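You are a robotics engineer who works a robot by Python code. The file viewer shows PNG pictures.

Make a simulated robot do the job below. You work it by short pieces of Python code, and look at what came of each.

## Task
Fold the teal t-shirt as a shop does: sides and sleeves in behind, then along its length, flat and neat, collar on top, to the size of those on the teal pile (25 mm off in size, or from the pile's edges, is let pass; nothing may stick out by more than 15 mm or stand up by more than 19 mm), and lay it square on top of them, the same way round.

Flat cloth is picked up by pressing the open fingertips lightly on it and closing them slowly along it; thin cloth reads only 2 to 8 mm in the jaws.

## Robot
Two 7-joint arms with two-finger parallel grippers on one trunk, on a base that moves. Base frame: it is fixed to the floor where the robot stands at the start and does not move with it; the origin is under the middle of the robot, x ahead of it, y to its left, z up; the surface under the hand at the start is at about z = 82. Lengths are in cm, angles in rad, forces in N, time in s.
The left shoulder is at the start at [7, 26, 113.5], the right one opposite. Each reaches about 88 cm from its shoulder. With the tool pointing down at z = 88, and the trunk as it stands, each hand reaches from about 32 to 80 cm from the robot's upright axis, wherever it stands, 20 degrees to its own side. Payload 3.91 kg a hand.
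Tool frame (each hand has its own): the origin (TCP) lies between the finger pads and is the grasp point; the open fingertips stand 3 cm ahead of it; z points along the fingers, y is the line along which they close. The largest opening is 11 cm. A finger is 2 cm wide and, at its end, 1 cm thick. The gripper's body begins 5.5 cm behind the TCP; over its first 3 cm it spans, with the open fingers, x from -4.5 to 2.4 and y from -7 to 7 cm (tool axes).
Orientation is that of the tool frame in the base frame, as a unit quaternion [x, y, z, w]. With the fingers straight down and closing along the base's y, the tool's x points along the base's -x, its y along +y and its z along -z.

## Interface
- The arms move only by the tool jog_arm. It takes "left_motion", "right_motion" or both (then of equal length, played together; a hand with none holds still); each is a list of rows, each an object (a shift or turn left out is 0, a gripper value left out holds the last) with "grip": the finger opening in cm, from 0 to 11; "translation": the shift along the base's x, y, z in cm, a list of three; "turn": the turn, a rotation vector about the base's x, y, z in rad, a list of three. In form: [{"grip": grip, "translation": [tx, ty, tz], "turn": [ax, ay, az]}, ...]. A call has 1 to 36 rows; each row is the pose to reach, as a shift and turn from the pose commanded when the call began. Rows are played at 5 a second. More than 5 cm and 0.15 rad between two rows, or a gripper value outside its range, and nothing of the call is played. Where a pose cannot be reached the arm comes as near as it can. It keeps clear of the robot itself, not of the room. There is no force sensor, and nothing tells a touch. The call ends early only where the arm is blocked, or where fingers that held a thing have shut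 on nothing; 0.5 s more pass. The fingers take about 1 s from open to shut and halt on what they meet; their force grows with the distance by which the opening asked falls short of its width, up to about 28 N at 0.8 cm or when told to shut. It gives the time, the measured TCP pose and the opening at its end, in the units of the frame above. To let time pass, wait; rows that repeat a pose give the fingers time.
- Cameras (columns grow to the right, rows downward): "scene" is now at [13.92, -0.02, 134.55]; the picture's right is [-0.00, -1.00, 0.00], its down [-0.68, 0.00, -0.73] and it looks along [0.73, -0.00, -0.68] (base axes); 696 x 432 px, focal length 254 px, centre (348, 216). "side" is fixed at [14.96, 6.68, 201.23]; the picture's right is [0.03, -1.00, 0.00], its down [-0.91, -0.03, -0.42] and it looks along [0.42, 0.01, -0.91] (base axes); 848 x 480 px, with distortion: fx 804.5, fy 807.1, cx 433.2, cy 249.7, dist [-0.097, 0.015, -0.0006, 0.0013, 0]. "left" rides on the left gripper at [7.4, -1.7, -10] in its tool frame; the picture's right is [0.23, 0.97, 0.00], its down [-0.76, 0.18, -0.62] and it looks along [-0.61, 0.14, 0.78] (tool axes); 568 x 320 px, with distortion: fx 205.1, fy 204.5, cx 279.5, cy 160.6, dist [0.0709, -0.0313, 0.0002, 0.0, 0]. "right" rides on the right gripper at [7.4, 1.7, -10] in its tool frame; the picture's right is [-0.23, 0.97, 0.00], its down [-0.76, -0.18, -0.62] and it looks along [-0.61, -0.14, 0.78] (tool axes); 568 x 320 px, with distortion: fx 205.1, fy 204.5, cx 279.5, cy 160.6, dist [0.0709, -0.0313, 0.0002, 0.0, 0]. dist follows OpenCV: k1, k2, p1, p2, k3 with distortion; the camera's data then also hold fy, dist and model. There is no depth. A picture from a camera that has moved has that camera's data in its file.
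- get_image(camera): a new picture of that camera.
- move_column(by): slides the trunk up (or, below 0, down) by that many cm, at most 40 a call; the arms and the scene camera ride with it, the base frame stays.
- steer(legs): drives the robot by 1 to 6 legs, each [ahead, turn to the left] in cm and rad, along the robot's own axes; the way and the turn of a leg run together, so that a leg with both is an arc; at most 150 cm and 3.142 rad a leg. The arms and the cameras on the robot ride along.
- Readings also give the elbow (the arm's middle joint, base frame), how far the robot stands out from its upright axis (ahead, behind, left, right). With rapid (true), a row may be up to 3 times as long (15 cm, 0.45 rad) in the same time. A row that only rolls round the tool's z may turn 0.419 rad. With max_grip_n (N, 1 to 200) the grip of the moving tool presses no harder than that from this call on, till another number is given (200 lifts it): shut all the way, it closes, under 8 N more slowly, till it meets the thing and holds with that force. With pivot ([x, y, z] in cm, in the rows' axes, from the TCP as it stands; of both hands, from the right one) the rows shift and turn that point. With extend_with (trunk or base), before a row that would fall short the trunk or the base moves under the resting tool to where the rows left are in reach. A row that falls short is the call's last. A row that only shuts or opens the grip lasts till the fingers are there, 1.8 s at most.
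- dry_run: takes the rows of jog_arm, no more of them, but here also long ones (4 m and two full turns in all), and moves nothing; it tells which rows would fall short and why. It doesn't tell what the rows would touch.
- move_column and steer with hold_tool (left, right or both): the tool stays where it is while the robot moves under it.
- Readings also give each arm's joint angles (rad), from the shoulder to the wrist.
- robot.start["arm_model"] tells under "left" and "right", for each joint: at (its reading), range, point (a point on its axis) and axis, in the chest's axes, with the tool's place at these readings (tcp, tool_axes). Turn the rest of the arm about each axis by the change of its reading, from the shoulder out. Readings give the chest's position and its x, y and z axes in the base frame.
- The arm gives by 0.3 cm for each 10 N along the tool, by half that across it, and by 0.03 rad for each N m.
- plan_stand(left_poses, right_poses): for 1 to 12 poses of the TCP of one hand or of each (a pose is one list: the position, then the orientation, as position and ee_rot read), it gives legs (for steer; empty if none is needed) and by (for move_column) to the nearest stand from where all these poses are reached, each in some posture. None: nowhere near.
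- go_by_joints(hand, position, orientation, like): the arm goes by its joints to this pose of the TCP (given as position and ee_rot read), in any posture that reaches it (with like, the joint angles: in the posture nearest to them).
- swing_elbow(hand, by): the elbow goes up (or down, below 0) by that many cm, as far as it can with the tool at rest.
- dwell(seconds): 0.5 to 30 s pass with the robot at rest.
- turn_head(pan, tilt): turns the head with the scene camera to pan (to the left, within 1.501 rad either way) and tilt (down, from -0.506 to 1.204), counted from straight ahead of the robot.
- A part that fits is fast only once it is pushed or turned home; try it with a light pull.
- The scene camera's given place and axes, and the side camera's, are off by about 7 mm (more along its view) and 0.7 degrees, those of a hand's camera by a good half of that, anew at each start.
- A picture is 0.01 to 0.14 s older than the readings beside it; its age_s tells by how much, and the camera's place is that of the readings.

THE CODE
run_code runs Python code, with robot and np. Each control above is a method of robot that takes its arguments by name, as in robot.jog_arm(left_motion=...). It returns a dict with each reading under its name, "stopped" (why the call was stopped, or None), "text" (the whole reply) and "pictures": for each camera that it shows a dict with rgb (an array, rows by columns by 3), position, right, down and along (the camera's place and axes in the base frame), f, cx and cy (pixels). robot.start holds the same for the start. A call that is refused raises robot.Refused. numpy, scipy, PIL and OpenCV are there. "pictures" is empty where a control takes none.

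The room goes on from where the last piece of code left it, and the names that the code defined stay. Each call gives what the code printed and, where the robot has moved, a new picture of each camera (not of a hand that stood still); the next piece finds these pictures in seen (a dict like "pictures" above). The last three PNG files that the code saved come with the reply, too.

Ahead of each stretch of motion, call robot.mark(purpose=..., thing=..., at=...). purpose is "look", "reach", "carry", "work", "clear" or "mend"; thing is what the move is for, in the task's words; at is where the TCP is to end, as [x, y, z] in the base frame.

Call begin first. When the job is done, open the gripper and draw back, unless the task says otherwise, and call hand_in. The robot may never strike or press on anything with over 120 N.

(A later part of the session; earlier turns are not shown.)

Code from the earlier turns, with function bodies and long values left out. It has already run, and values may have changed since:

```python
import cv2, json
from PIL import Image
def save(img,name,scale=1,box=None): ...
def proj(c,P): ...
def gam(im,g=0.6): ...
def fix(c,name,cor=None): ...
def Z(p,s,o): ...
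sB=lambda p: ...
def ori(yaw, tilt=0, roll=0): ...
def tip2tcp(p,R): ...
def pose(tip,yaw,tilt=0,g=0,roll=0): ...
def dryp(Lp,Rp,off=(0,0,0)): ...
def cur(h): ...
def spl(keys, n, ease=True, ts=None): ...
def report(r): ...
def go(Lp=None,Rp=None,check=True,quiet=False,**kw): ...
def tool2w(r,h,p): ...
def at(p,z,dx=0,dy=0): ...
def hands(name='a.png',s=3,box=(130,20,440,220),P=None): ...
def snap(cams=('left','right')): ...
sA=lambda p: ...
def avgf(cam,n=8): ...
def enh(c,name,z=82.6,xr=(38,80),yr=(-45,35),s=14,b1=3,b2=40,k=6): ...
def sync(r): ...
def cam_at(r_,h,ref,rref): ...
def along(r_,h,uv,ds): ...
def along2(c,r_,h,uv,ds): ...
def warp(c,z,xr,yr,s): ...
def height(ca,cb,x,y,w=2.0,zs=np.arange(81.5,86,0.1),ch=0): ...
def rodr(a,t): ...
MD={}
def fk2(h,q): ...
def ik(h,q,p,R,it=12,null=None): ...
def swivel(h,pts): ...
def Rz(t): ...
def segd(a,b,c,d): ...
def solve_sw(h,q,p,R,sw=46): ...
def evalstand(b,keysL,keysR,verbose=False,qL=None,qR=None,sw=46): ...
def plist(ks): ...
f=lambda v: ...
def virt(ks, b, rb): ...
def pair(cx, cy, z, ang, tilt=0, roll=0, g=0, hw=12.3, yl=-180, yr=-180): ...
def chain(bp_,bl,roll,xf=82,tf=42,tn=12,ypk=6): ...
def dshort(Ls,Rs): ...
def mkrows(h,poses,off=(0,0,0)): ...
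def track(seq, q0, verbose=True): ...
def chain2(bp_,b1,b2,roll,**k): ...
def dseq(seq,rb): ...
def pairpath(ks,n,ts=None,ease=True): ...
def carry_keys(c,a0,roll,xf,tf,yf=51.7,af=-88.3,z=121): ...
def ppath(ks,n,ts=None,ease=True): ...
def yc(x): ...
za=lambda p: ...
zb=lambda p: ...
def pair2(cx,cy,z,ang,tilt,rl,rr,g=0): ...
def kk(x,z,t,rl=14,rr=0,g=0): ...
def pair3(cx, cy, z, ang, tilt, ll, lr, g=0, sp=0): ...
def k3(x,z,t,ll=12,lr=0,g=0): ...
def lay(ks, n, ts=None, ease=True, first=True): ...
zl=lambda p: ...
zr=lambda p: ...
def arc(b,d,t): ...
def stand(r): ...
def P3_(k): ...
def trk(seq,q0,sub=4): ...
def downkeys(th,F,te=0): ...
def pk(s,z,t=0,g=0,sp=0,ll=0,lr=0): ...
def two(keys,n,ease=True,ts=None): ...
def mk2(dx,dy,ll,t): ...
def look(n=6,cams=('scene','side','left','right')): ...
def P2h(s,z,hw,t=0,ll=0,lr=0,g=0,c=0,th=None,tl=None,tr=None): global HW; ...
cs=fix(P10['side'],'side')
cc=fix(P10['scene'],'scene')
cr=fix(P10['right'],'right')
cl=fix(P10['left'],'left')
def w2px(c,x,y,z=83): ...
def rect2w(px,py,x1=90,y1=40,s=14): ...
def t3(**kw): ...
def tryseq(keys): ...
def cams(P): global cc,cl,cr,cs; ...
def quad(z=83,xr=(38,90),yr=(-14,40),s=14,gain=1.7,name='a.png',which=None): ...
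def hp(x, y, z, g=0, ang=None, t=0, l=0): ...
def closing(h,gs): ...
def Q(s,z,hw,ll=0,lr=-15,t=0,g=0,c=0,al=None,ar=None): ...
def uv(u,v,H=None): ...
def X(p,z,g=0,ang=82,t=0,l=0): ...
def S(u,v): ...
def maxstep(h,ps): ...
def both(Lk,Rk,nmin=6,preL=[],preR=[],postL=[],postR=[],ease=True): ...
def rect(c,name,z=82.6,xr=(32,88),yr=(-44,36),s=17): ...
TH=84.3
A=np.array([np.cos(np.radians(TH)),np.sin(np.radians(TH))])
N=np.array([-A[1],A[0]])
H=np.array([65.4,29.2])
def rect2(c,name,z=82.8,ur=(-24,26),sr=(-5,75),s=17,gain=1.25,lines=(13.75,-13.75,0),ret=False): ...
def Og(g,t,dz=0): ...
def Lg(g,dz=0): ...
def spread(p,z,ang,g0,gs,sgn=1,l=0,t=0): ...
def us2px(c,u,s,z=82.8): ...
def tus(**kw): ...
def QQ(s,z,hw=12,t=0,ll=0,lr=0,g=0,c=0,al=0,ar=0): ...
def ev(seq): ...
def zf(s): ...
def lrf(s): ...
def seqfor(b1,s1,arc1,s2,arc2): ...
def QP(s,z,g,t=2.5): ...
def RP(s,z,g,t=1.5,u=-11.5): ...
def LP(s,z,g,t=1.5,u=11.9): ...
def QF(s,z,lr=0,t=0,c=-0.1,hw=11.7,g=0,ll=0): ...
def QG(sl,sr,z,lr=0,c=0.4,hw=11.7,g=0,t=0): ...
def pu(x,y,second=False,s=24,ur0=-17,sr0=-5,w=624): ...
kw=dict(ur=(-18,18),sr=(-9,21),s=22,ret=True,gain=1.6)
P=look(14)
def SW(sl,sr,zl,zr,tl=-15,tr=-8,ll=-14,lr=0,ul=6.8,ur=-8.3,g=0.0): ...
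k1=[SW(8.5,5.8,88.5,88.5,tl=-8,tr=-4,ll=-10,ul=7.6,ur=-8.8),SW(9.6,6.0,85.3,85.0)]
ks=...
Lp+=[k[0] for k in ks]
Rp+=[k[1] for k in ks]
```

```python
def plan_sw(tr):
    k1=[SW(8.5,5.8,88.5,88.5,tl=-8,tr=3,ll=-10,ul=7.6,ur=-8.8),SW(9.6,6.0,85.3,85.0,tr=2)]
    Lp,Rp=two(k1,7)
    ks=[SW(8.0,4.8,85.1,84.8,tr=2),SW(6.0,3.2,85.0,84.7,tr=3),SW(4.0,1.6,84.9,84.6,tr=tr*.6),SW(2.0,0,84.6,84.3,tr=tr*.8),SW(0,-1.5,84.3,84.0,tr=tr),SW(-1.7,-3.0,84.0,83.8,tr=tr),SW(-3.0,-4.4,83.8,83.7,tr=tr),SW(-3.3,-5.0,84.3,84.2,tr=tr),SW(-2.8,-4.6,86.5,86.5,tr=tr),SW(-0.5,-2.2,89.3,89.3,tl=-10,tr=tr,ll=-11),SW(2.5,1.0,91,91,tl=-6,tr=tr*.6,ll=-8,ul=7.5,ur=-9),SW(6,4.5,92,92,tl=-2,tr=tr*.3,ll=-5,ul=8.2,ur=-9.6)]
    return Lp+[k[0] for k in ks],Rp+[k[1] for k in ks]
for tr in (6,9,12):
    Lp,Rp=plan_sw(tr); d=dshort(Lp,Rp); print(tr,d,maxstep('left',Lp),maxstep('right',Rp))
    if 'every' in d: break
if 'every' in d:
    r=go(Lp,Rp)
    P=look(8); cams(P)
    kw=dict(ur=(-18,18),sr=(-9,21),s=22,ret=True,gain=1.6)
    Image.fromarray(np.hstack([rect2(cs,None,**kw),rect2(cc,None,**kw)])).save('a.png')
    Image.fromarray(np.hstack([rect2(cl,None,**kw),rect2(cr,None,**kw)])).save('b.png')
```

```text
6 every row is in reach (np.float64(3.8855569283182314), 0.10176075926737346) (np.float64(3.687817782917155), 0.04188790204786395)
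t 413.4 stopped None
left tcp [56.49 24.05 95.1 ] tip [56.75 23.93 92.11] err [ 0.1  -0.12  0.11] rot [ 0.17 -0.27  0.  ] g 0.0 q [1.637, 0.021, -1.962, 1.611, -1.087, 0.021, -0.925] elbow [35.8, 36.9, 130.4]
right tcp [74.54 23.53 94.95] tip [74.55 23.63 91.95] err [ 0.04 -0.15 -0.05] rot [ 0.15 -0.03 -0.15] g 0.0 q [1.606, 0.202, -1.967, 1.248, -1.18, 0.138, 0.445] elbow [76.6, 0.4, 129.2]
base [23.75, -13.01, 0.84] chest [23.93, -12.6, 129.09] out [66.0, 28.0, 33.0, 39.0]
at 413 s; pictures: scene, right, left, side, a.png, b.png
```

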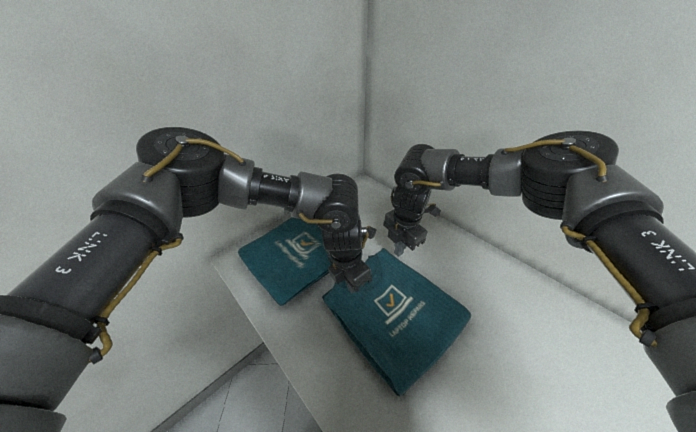

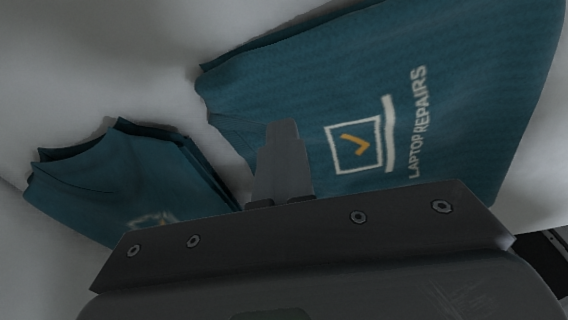

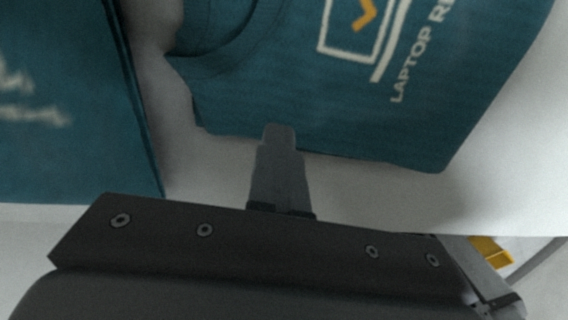

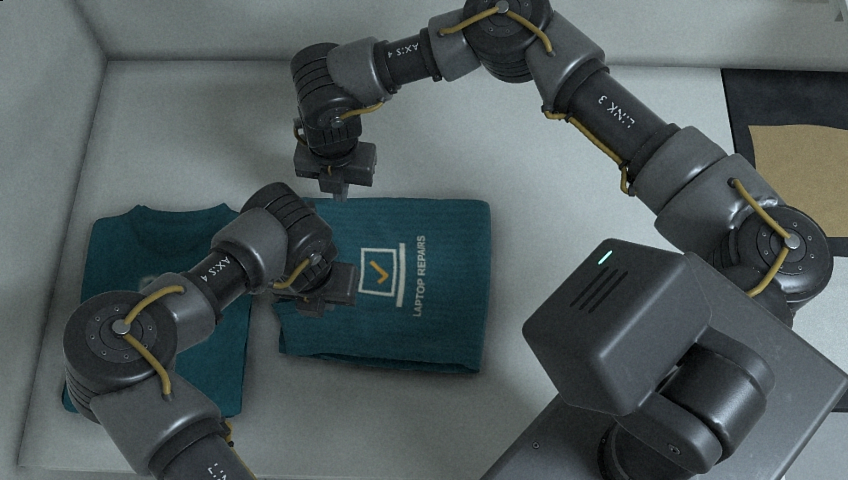

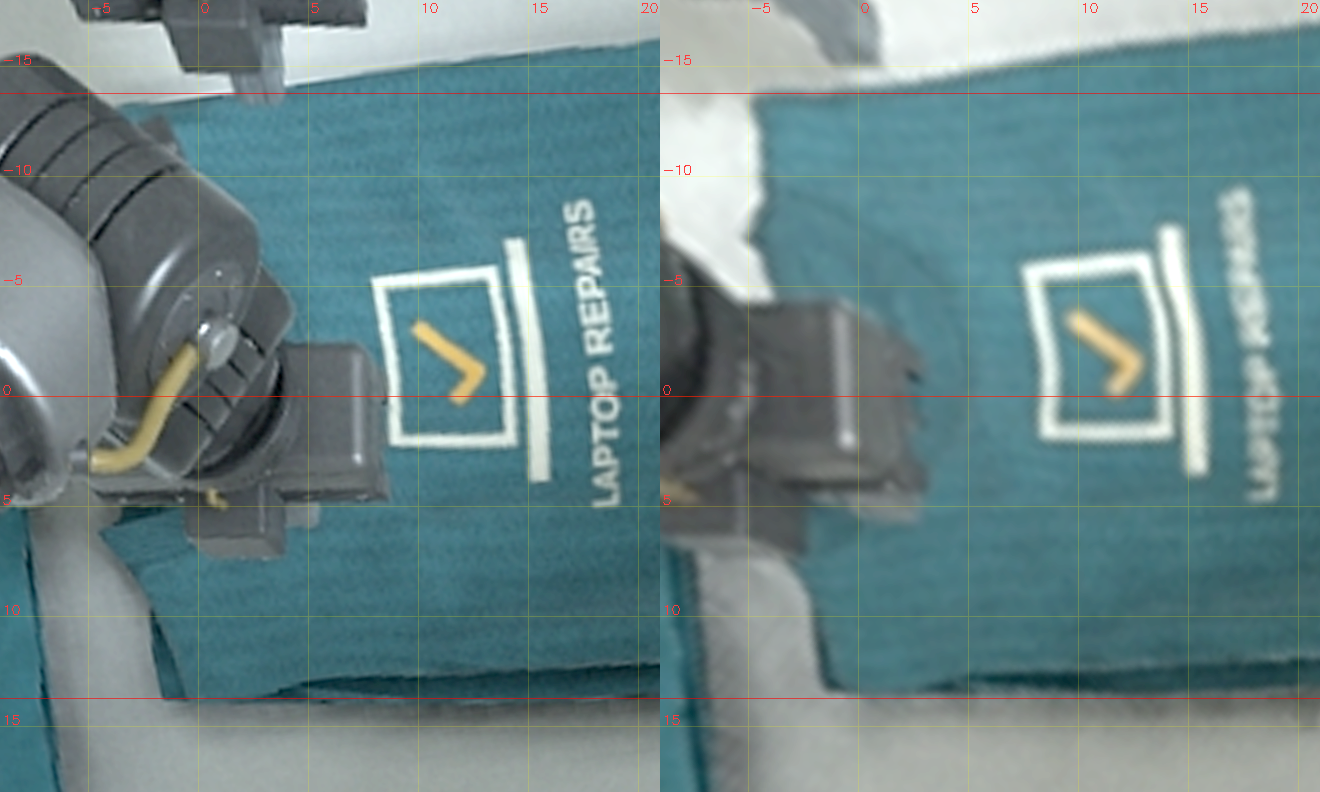

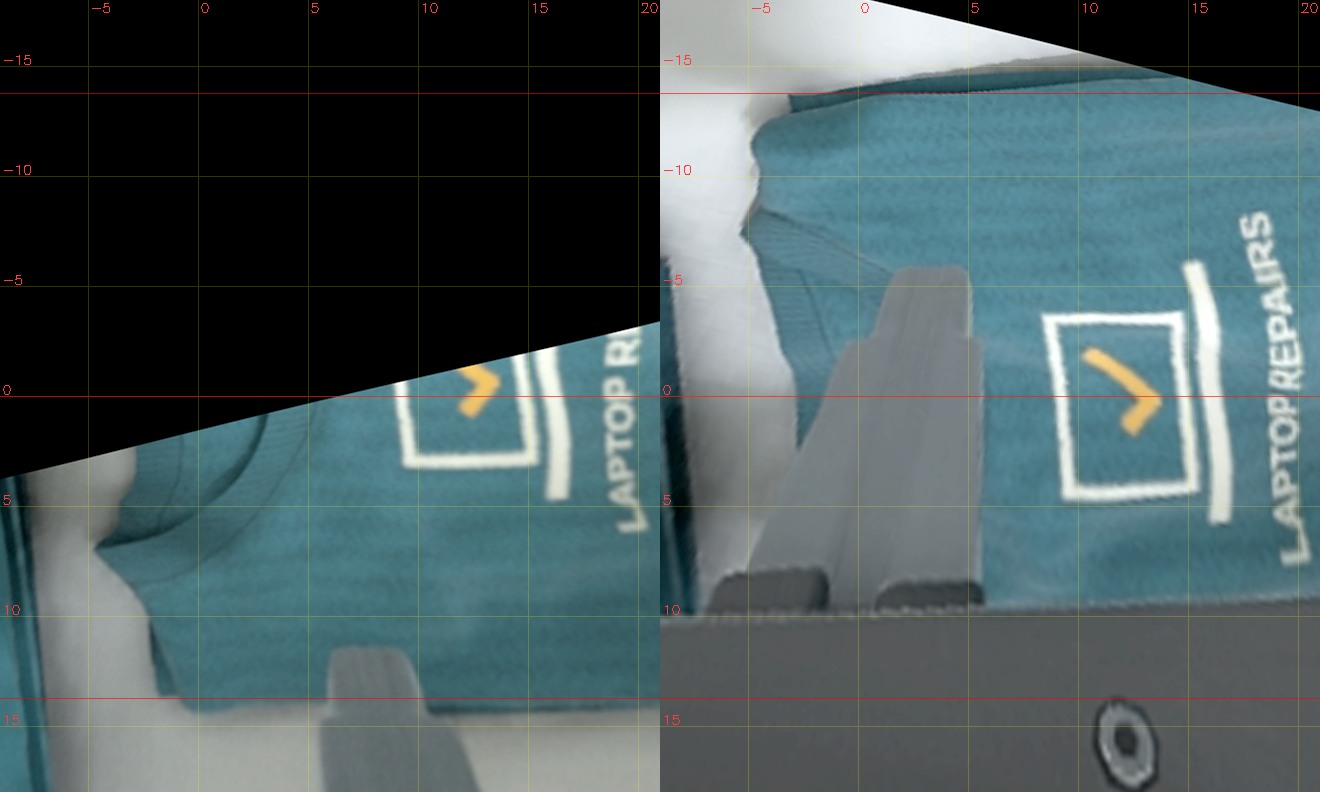

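```python
P=look(16); cams(P)
kw=dict(z=83.5,ur=(-20,18),sr=(-9,34),s=20,ret=True,gain=1.6)
Image.fromarray(np.hstack([rect2(cs,None,**kw),rect2(cc,None,**kw)])).save('a.png')
save(gam(np.clip(P['right']['rgb']*1.8,0,255)),'b.png',3,(0,0,568,260))
save(gam(np.clip(P['left']['rgb']*1.8,0,255)),'c.png',3,(0,0,568,260))
```

```text
at 413 s; pictures: a.png, b.png, c.png
```

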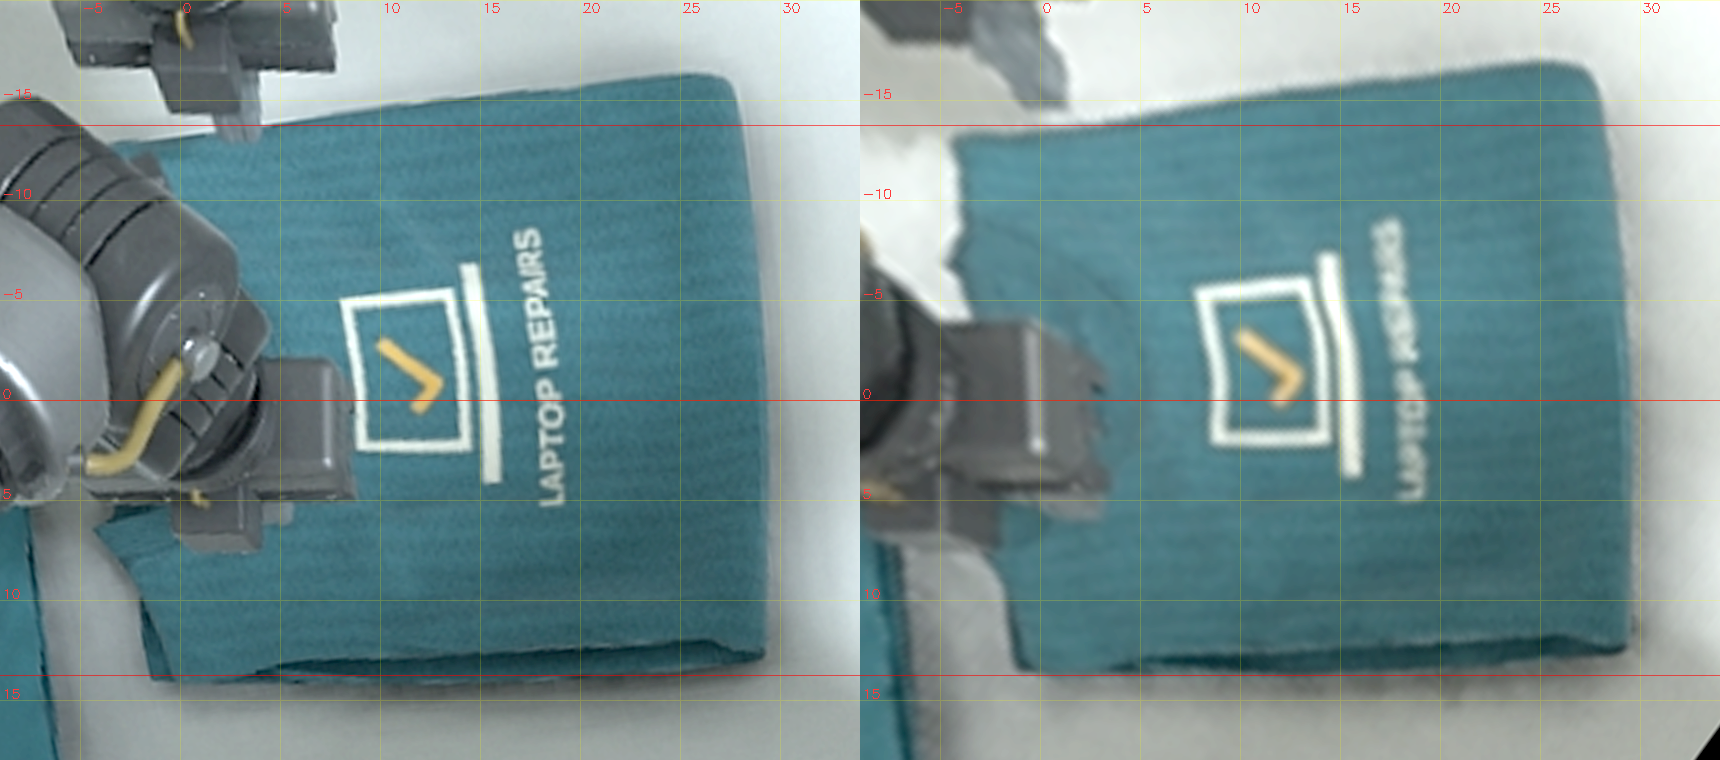

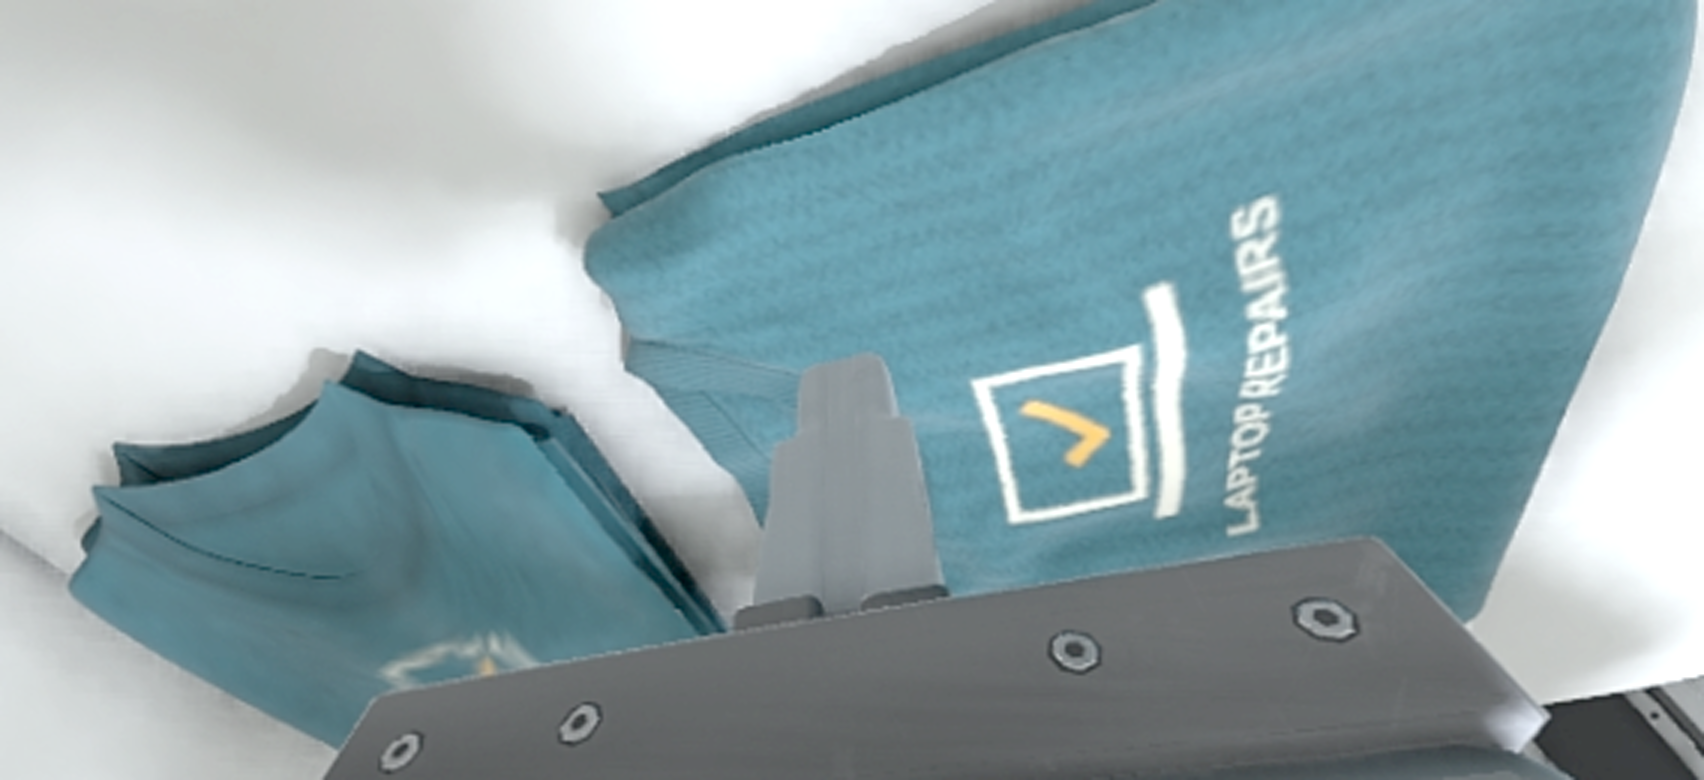

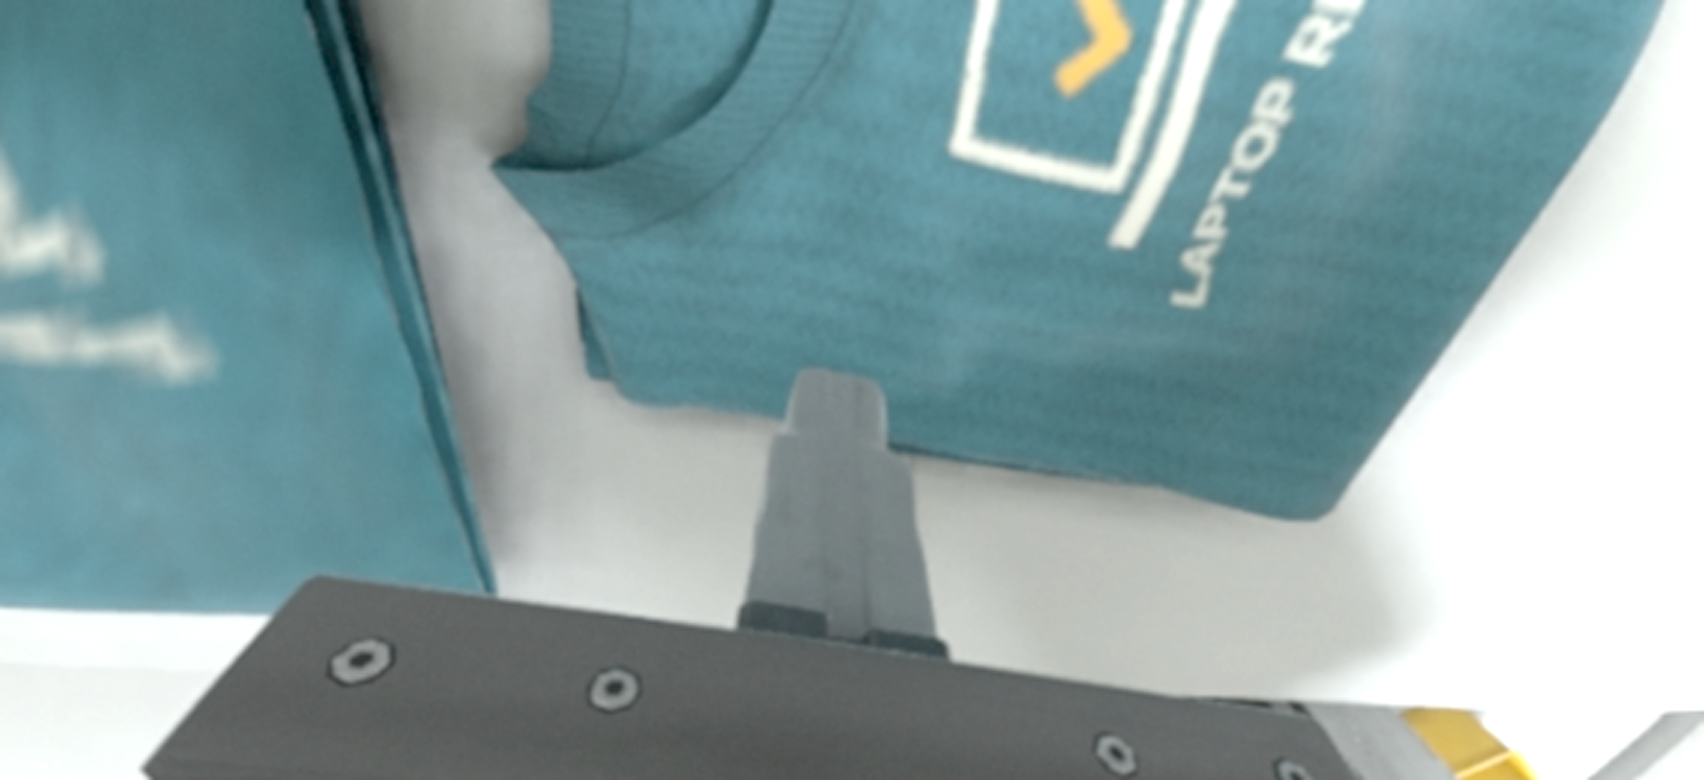

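```python
PF={c:avgf(c,40) for c in ('scene','side','left','right')}
def hmap(ca,cb,W,s,zs,b1=1.0,b2=5,win=18):
    sc=[]
    for z in zs:
        ims=[]
        for c in (ca,cb):
            uv=proj(c,np.c_[W.reshape(-1,2),np.full(W.shape[0]*W.shape[1],z)]).reshape(W.shape).astype(np.float32)
            g=np.log(c['rgb'].astype(np.float32).mean(2)+1)
            im=cv2.remap(g,uv[...,0],uv[...,1],cv2.INTER_CUBIC,borderValue=0)
            im=cv2.GaussianBlur(im,(0,0),b1)-cv2.GaussianBlur(im,(0,0),b2)
            ims.append(np.tanh(im/0.02))
        a,b=ims; G=lambda x: cv2.GaussianBlur(x,(0,0),win)
        sc.append(G(a*b)/np.sqrt(G(a*a)*G(b*b)+1e-9))
    sc=np.array(sc); return zs[sc.argmax(0)],sc.max(0)
csf,crf,clf,ccf=[fix(PF[k],k) for k in ('side','right','left','scene')]
us=np.arange(-17,16,0.1); ss=np.arange(-7,32,0.1); U_,S_=np.meshgrid(us,ss,indexing='ij'); W=H-S_[...,None]*A+U_[...,None]*N
zs=np.arange(82,87,0.1)
for nm,cb in (('right',crf),('left',clf)):
    Z,C=hmap(csf,cb,W,10,zs,1.0,4,12)
    print(nm); print('     '+' '.join('%5d'%s for s in range(-4,31,2)))
    for u in range(-14,15,2): print('%4d '%u+' '.join(('%5.1f'%(Z[int((u+17)*10),int((s+7)*10)]-82) if C[int((u+17)*10),int((s+7)*10)]>0.3 else '    .') for s in range(-4,31,2)))
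```

```text
right
        -4    -2     0     2     4     6     8    10    12    14    16    18    20    22    24    26    28    30
 -14   4.9   0.1   0.0     .   0.0   0.4   0.7   0.9     .     .     .     .     .   4.6   4.9     .     .     .
 -12     .     .     .   1.6   1.5   0.3   0.6   0.6     .     .     .     .     .     .     .     .     .     .
 -10     .     .     .   1.6   1.6   1.6   1.8   2.0   3.2   3.0   1.6   1.6   0.1   0.2     .     .     .     .
  -8     .     .     .     .   1.8   1.8   4.4   4.5     .   2.9   1.7   2.8   2.9   0.3   0.4     .   2.3   2.1
  -6   0.7     .     .     .     .   4.4   2.3   2.5   2.6   2.8   3.1   3.1   3.0     .   0.3     .   2.3   2.2
  -4   0.5     .     .     .     .     .   2.4   2.5   2.6   2.8   3.1   3.2   3.0     .   0.1   0.2   2.3   2.3
  -2   0.0     .     .     .     .     .   2.8   1.6   1.6   2.6   2.6   2.9   2.9     .   0.1   0.1   2.3   2.3
   0     .     .     .     .     .     .   2.7   2.8   1.8   2.7   2.7   2.2     .   4.1   3.2   0.2   2.3   2.3
   2     .     .     .     .     .     .   2.6   2.6   2.5   2.5   2.7   2.2   1.7   4.2     .     .   2.5   2.5
   4     .     .     .     .     .     .     .   2.6   2.5   2.4   2.4   2.6   2.5     .     .     .   2.5   2.6
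   6     .     .     .     .     .   0.0     .     .   2.6   0.0   2.5   2.5   2.4     .     .     .   2.9   2.9
   8     .     .   1.7   1.7     .     .     .   2.7   2.6   2.6   1.7   1.7   2.4   2.4     .     .   3.0   3.0
  10     .     .     .   1.7   1.1   1.0     .     .   0.9     .   1.7   1.8     .   0.4     .     .   3.2   3.2
  12     .     .     .     .     .     .     .     .     .     .     .   0.4   0.5   0.5   0.6     .     .   3.4
  14     .     .     .     .     .     .     .     .     .     .     .     .     .     .   0.6     .     .     .
left
        -4    -2     0     2     4     6     8    10    12    14    16    18    20    22    24    26    28    30
 -14     .     .     .     .     .     .     .     .     .     .     .     .     .     .     .     .     .     .
 -12     .     .     .     .     .     .     .     .     .     .     .     .     .     .     .     .     .     .
 -10     .     .     .     .     .     .     .     .     .     .     .     .     .     .     .     .     .     .
  -8     .     .     .     .     .     .     .     .     .     .     .     .     .     .     .     .     .     .
  -6     .     .     .     .     .     .     .     .     .     .     .     .     .     .     .     .     .     .
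  -4     .     .     .     .     .     .     .     .     .     .     .     .     .     .     .     .   1.8   1.8
  -2     .     .     .     .     .     .     .     .     .     .     .     .     .     .   1.3   1.7   1.9   1.8
   0     .     .     .     .     .     .     .     .   2.1   2.1   2.0   1.8   1.8   1.8   1.4   1.8   1.9   1.9
   2     .     .     .     .     .     .     .   2.7   2.7   2.3   2.3   1.8   1.8   1.6   1.5   1.9   2.1   2.0
   4     .     .     .   2.4   2.6   0.6   3.1   3.0   2.8   2.6   2.3   2.0   2.0   4.2   4.1   2.1   2.2   2.1
   6   2.0   2.5   2.5   2.6     .   0.7   3.2   3.3   2.9   2.9   2.9   2.6   2.5   2.3   2.2     .   2.5   2.4
   8   1.0   2.1   2.2   2.3   2.5   2.7   3.0   1.2   2.9   2.8   2.7   2.5   2.5   2.4   4.3     .   2.5   2.5
  10   1.0   2.1   2.2   2.2   2.3   2.5   2.8   1.2   2.7   2.7   4.3     .     .     .     .     .   2.6   2.7
  12   1.2   2.1   2.2   0.5   0.7     .   1.2     .   4.7   0.1   0.2   0.4   0.4   0.5   0.7   0.9   2.5   2.8
  14   1.1   0.8   0.8   0.7   0.8     .     .     .   0.5   0.6   2.2   0.6   0.6   0.6   0.7   1.0   2.5   2.7
at 413 s; pictures: none, as the robot has not moved
```

```python
C0=S(-0.5,12.5); print(C0)
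def dv(a): return np.array([np.cos(np.radians(a)),np.sin(np.radians(a))])
def TW(C,ax,z,g=10,hw=9.3,ll=0,lr=0):
    # ax: direction of the collar; the left hand on the packet's left (ax+90)
    return [X(C+hw*dv(ax+90),z,g,ang=ax-90,l=ll),X(C-hw*dv(ax+90),z,g,ang=ax-90,l=lr)]
C1=np.array([59.6,17.0])
def twist(n):
    out=[]
    for f in np.arange(1,n+1)/n:
        e=0.35*f+0.65*(0.5-0.5*np.cos(np.pi*f))
        C=C0+(C1-C0)*e+np.array([0,-2.3])*np.sin(np.pi*min(1,e*1.15))**0.7
        out.append(TW(C,87.5-85.5*e,82.78))
    return out
tw=twist(18)
Lp,Rp=two([TW(C0,87.5,87),TW(C0,87.5,83.6)],7)
Lp+=[k[0] for k in tw]; Rp+=[k[1] for k in tw]
print(maxstep('left',Lp),maxstep('right',Rp),dshort(Lp,Rp))
B=(*stand(r)[:3],16)
E,w,out=trk([(l,r_,B) for l,r_ in zip(Lp,Rp)],r,2); print(E.round(1),w); print({h:out[-1][0][h].round(2) for h in ('left','right')})
print(MD['left'][4],MD['right'][4])
```

```text
[64.66 16.71]
(np.float64(2.43293895094973), 0.11323257650135456) (np.float64(2.500058090990398), 0.11323257650135456) every row is in reach
[0. 0. 0. 0. 0. 0. 0. 0. 0. 0. 0. 0. 0. 0. 0. 0. 0. 0. 0. 0. 0. 0. 0. 0.
 0.] 44.00757604124923
{'left': array([ 1.59, -0.23, -2.43,  1.24, -0.74,  0.27, -2.37]), 'right': array([ 1.29,  0.33, -1.85,  1.93, -1.32, -0.37,  2.39])}
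[[-1.15  2.97]
 [-0.4   2.57]
 [-2.57  2.57]
 [ 0.03  2.51]
 [-1.47  1.47]
 [-2.01  2.01]
 [-9.    9.  ]] [[-1.15  2.97]
 [-0.4   2.57]
 [-2.57  2.57]
 [ 0.03  2.51]
 [-1.47  1.47]
 [-2.01  2.01]
 [-9.    9.  ]]
at 413 s; pictures: scene, side
```

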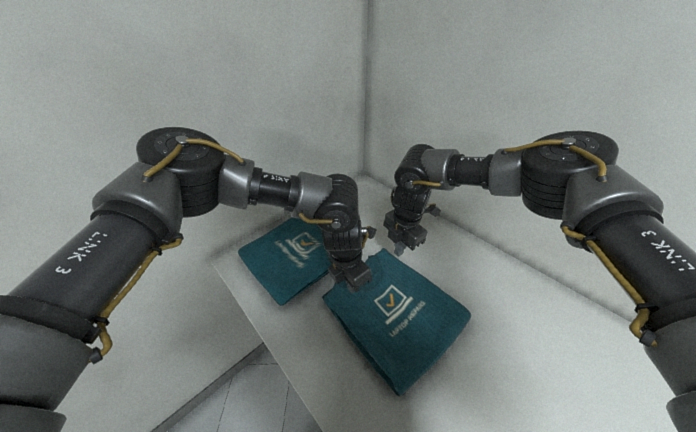

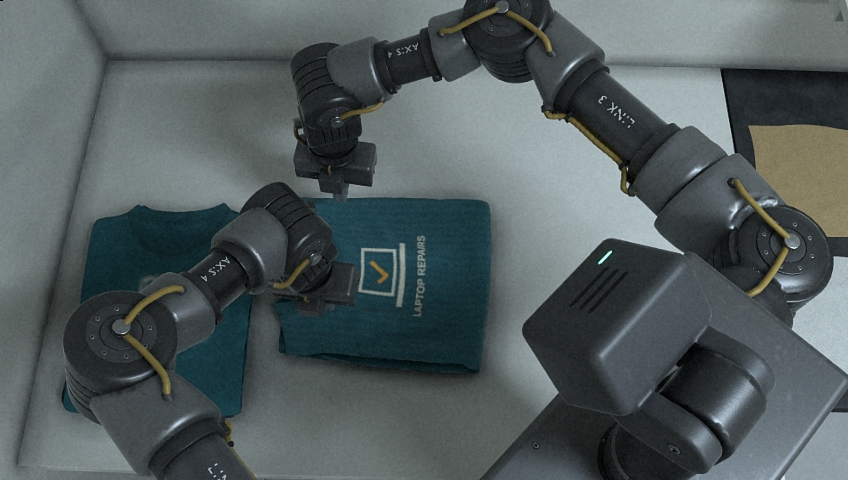

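```python
robot.mark(purpose="work",thing="teal t-shirt: turn the folded shirt the same way round as the pile",at=TW(C1,2,82.8)[0][0].round(1).tolist())
Lp,Rp=two([TW(C0,87.5,87.5),TW(C0,87.5,84.2)],7)
for z in (83.4,83.0,82.85): k=TW(C0,87.5,z); Lp.append(k[0]); Rp.append(k[1])
r=go(Lp,Rp)
P=look(4); cams(P)
hands('c.png',P=P,s=1.6,box=(0,0,568,300))
```

```text
t 415.7 stopped None
left tcp [55.45 16.98 86.07] tip [55.46 16.99 83.07] err [ 0.09 -0.14  0.22] rot [ 0.11 -0.12  0.09] g 9.96 q [1.45, -0.173, -2.051, 1.484, -1.103, -0.082, -0.792] elbow [40.1, 31.0, 123.5]
right tcp [73.97 16.13 85.95] tip [73.96 16.13 82.95] err [ 0.02 -0.18  0.1 ] rot [ 0.    0.11 -0.14] g 9.96 q [1.459, 0.326, -2.021, 1.414, -1.073, -0.03, 0.424] elbow [79.2, -3.7, 123.8]
base [23.75, -13.01, 0.84] chest [23.86, -12.64, 129.3] out [61.0, 28.0, 33.0, 44.0]
at 416 s; pictures: scene, right, left, side, c.png
```

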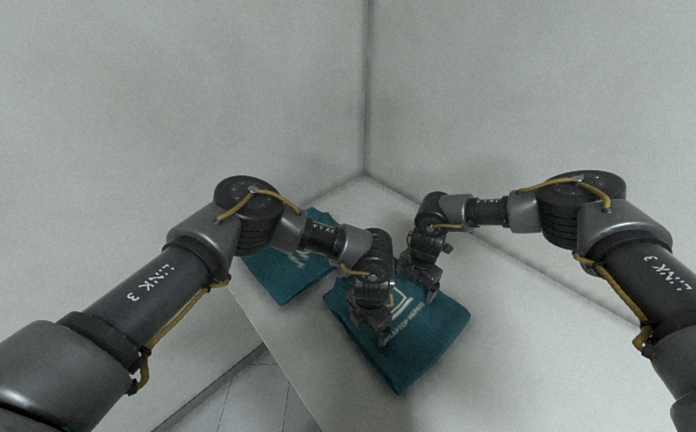

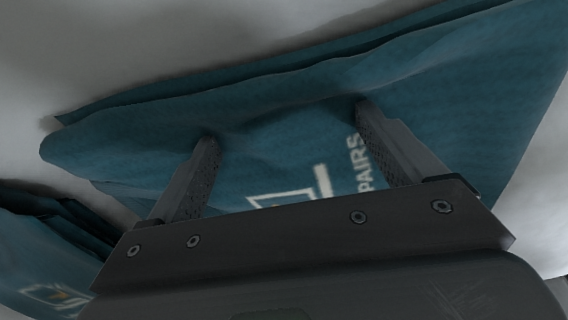

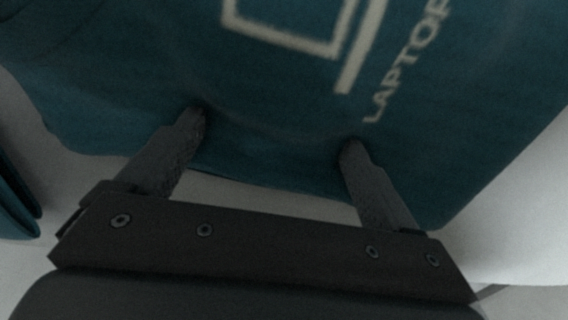

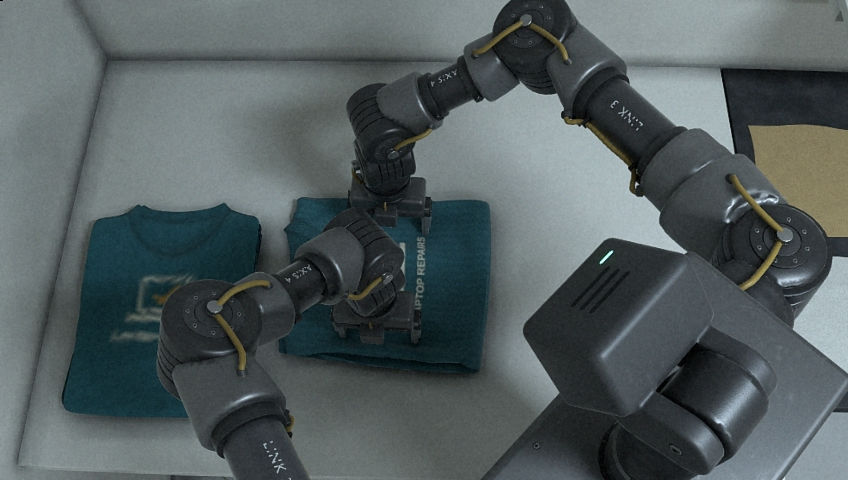

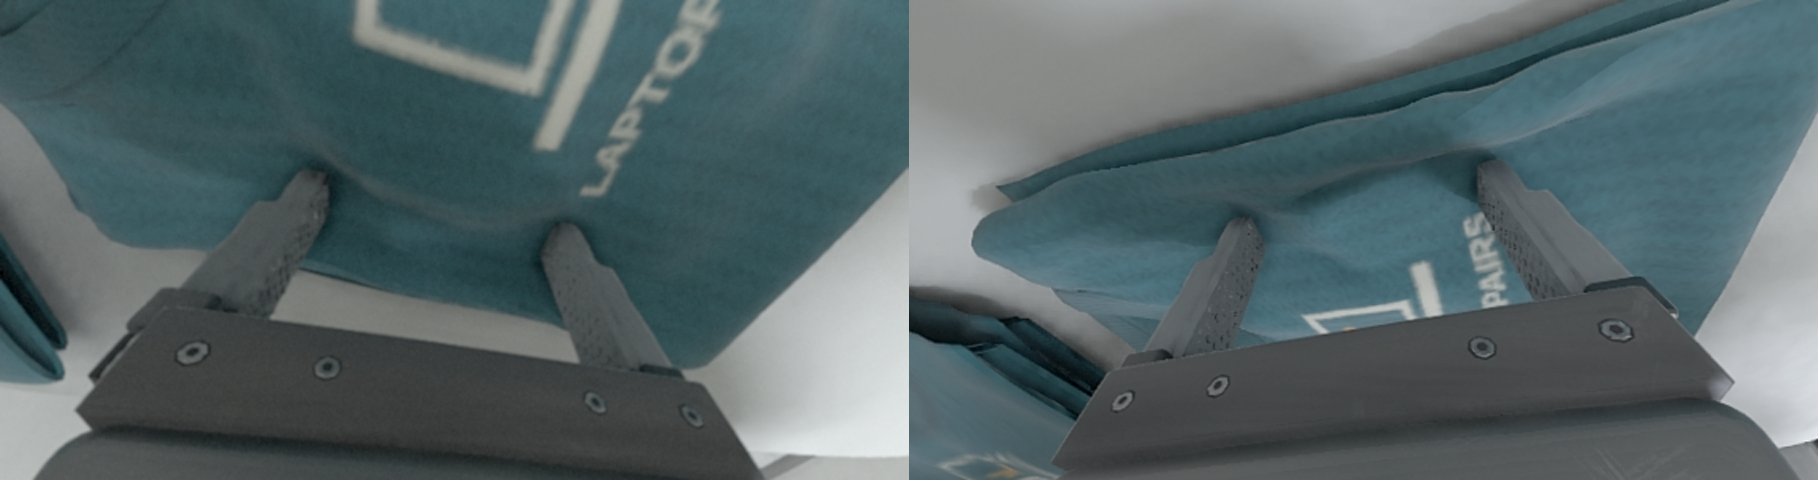

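```python
def TWe(e,z=82.82):
    C=C0+(C1-C0)*e+np.array([0,-2.3])*max(0,np.sin(np.pi*min(1,e*1.15)))**0.7
    return TW(C,87.5-85.5*e,z)
es=[0.02,0.06,0.11,0.17,0.23,0.28,0.31]
ks=[TWe(e) for e in es]
r=go([k[0] for k in ks],[k[1] for k in ks])
P=look(4); cams(P)
hands('c.png',P=P,s=1.6,box=(0,0,568,300))
rect(cs,'a.png',z=83.5,xr=(36,90),yr=(-10,45),s=17)
```

```text
t 417.9 stopped None
left tcp [55.01 18.95 85.98] tip [55.02 18.95 82.98] err [ 0.05 -0.22  0.16] rot [-0.03 -0.11  0.4 ] g 10.0 q [1.501, -0.155, -2.133, 1.501, -1.016, -0.033, -1.248] elbow [39.8, 31.8, 125.0]
right tcp [71.26 10.05 85.94] tip [71.27 10.07 82.94] err [ 0.04 -0.11  0.12] rot [ 0.3  -0.2   0.04] g 9.93 q [1.403, 0.469, -1.932, 1.703, -1.15, -0.209, 0.997] elbow [81.7, -8.5, 122.3]
base [23.75, -13.01, 0.84] chest [23.85, -12.63, 129.29] out [56.0, 28.0, 32.0, 48.0]
at 418 s; pictures: scene, right, left, side, c.png, a.png
```

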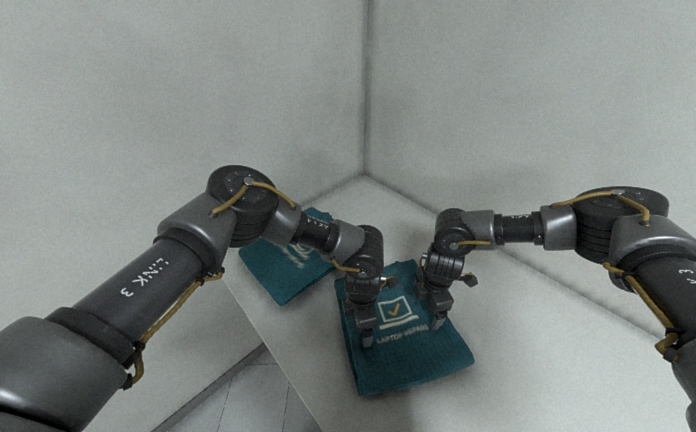

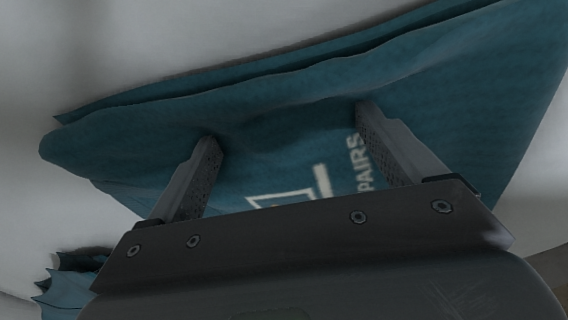

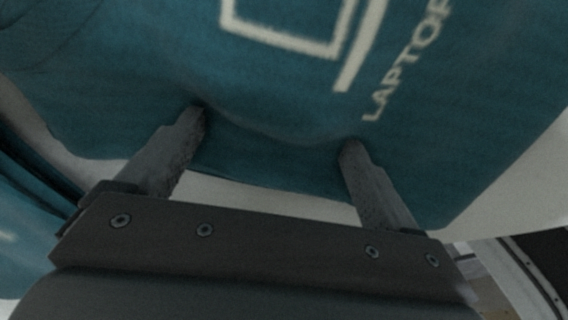

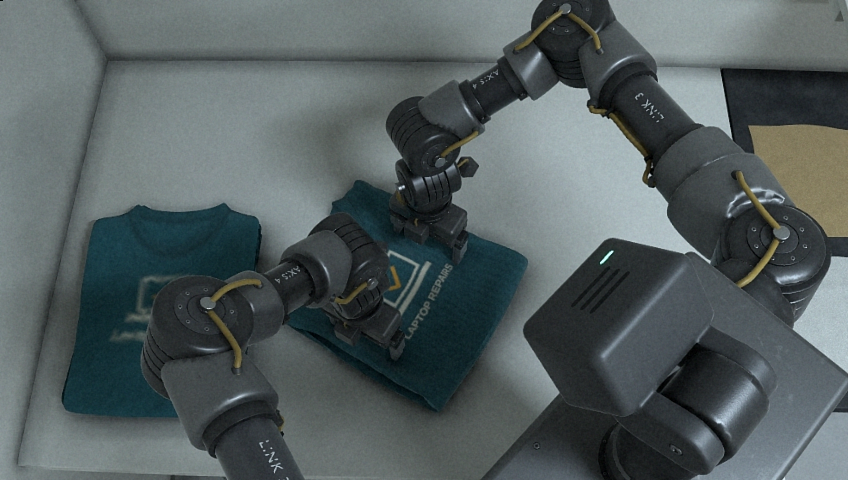

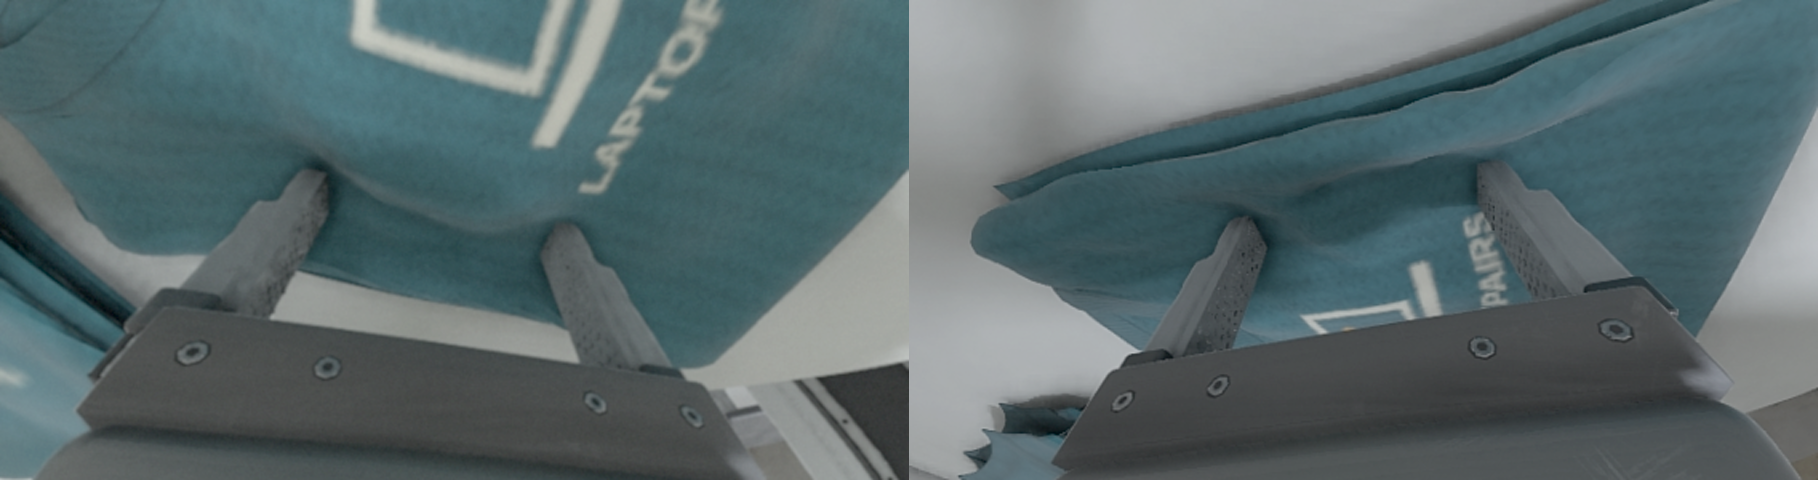

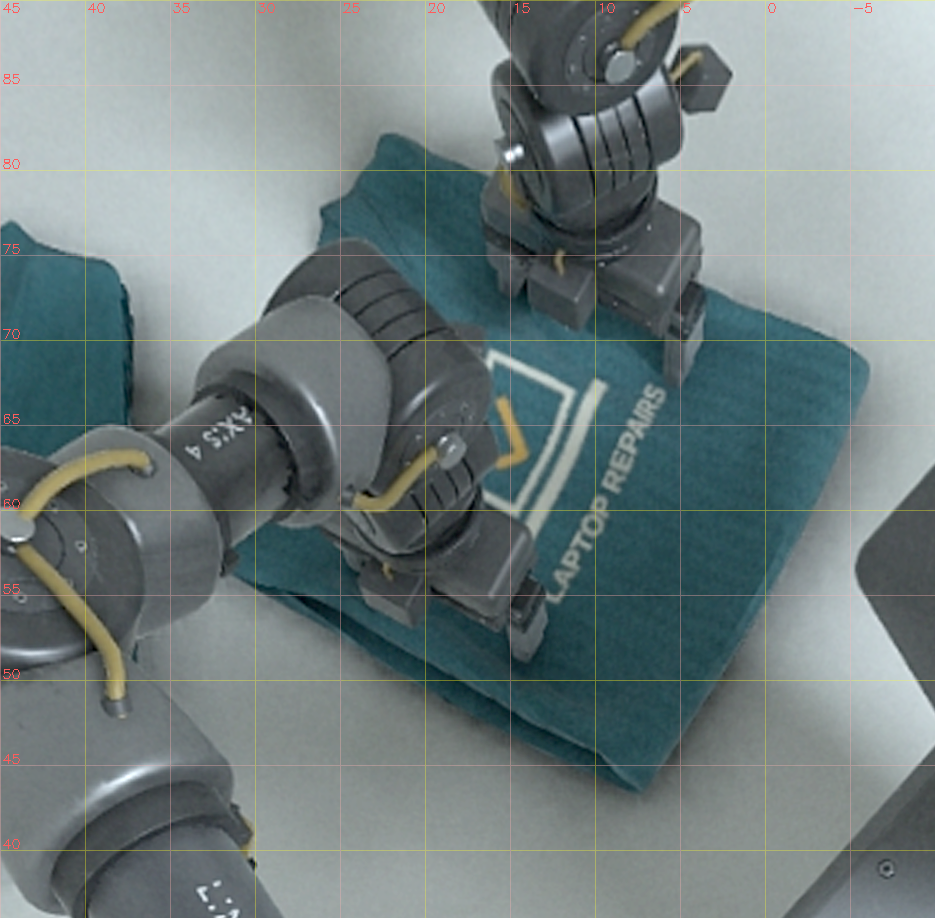

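```python
es=[0.35,0.41,0.48,0.55,0.62,0.69,0.76,0.83,0.89,0.94,0.98,1.0,1.0]
ks=[]
for e in es:
    k=TWe(e); sh=np.array([-0.9*(e-0.31)/0.69,0,0]); ks.append([(p+sh,R,g) for p,R,g in k])
for dz in (0.8,2.8,5.5,7.5): ks.append([(p+[0,0,dz],R,g) for p,R,g in ks[12]])
r=go([k[0] for k in ks],[k[1] for k in ks])
P=look(8); cams(P)
hands('c.png',P=P,s=1.6,box=(0,0,568,300))
rect(cs,'a.png',z=83.5,xr=(34,84),yr=(-5,70),s=17)
rect(cc,'b.png',z=83.5,xr=(34,84),yr=(-5,70),s=17)
```

```text
t 422.7 stopped None
left tcp [58.46 26.17 93.39] tip [58.46 26.17 90.39] err [ 0.08 -0.12  0.07] rot [-0.08  0.08 -0.06] g 10.0 q [1.682, -0.112, -2.15, 1.405, -1.0, 0.204, -2.409] elbow [38.9, 33.3, 131.6]
right tcp [59.01  7.63 93.3 ] tip [59.01  7.63 90.3 ] err [-0.01 -0.08 -0.02] rot [-0.08  0.08 -0.06] g 9.96 q [1.576, 0.286, -1.972, 2.149, -1.227, -0.208, 2.634] elbow [78.6, -2.1, 128.2]
base [23.75, -13.01, 0.84] chest [23.92, -12.57, 129.16] out [58.0, 28.0, 32.0, 41.0]
at 423 s; pictures: scene, right, left, side, c.png, a.png, b.png
```

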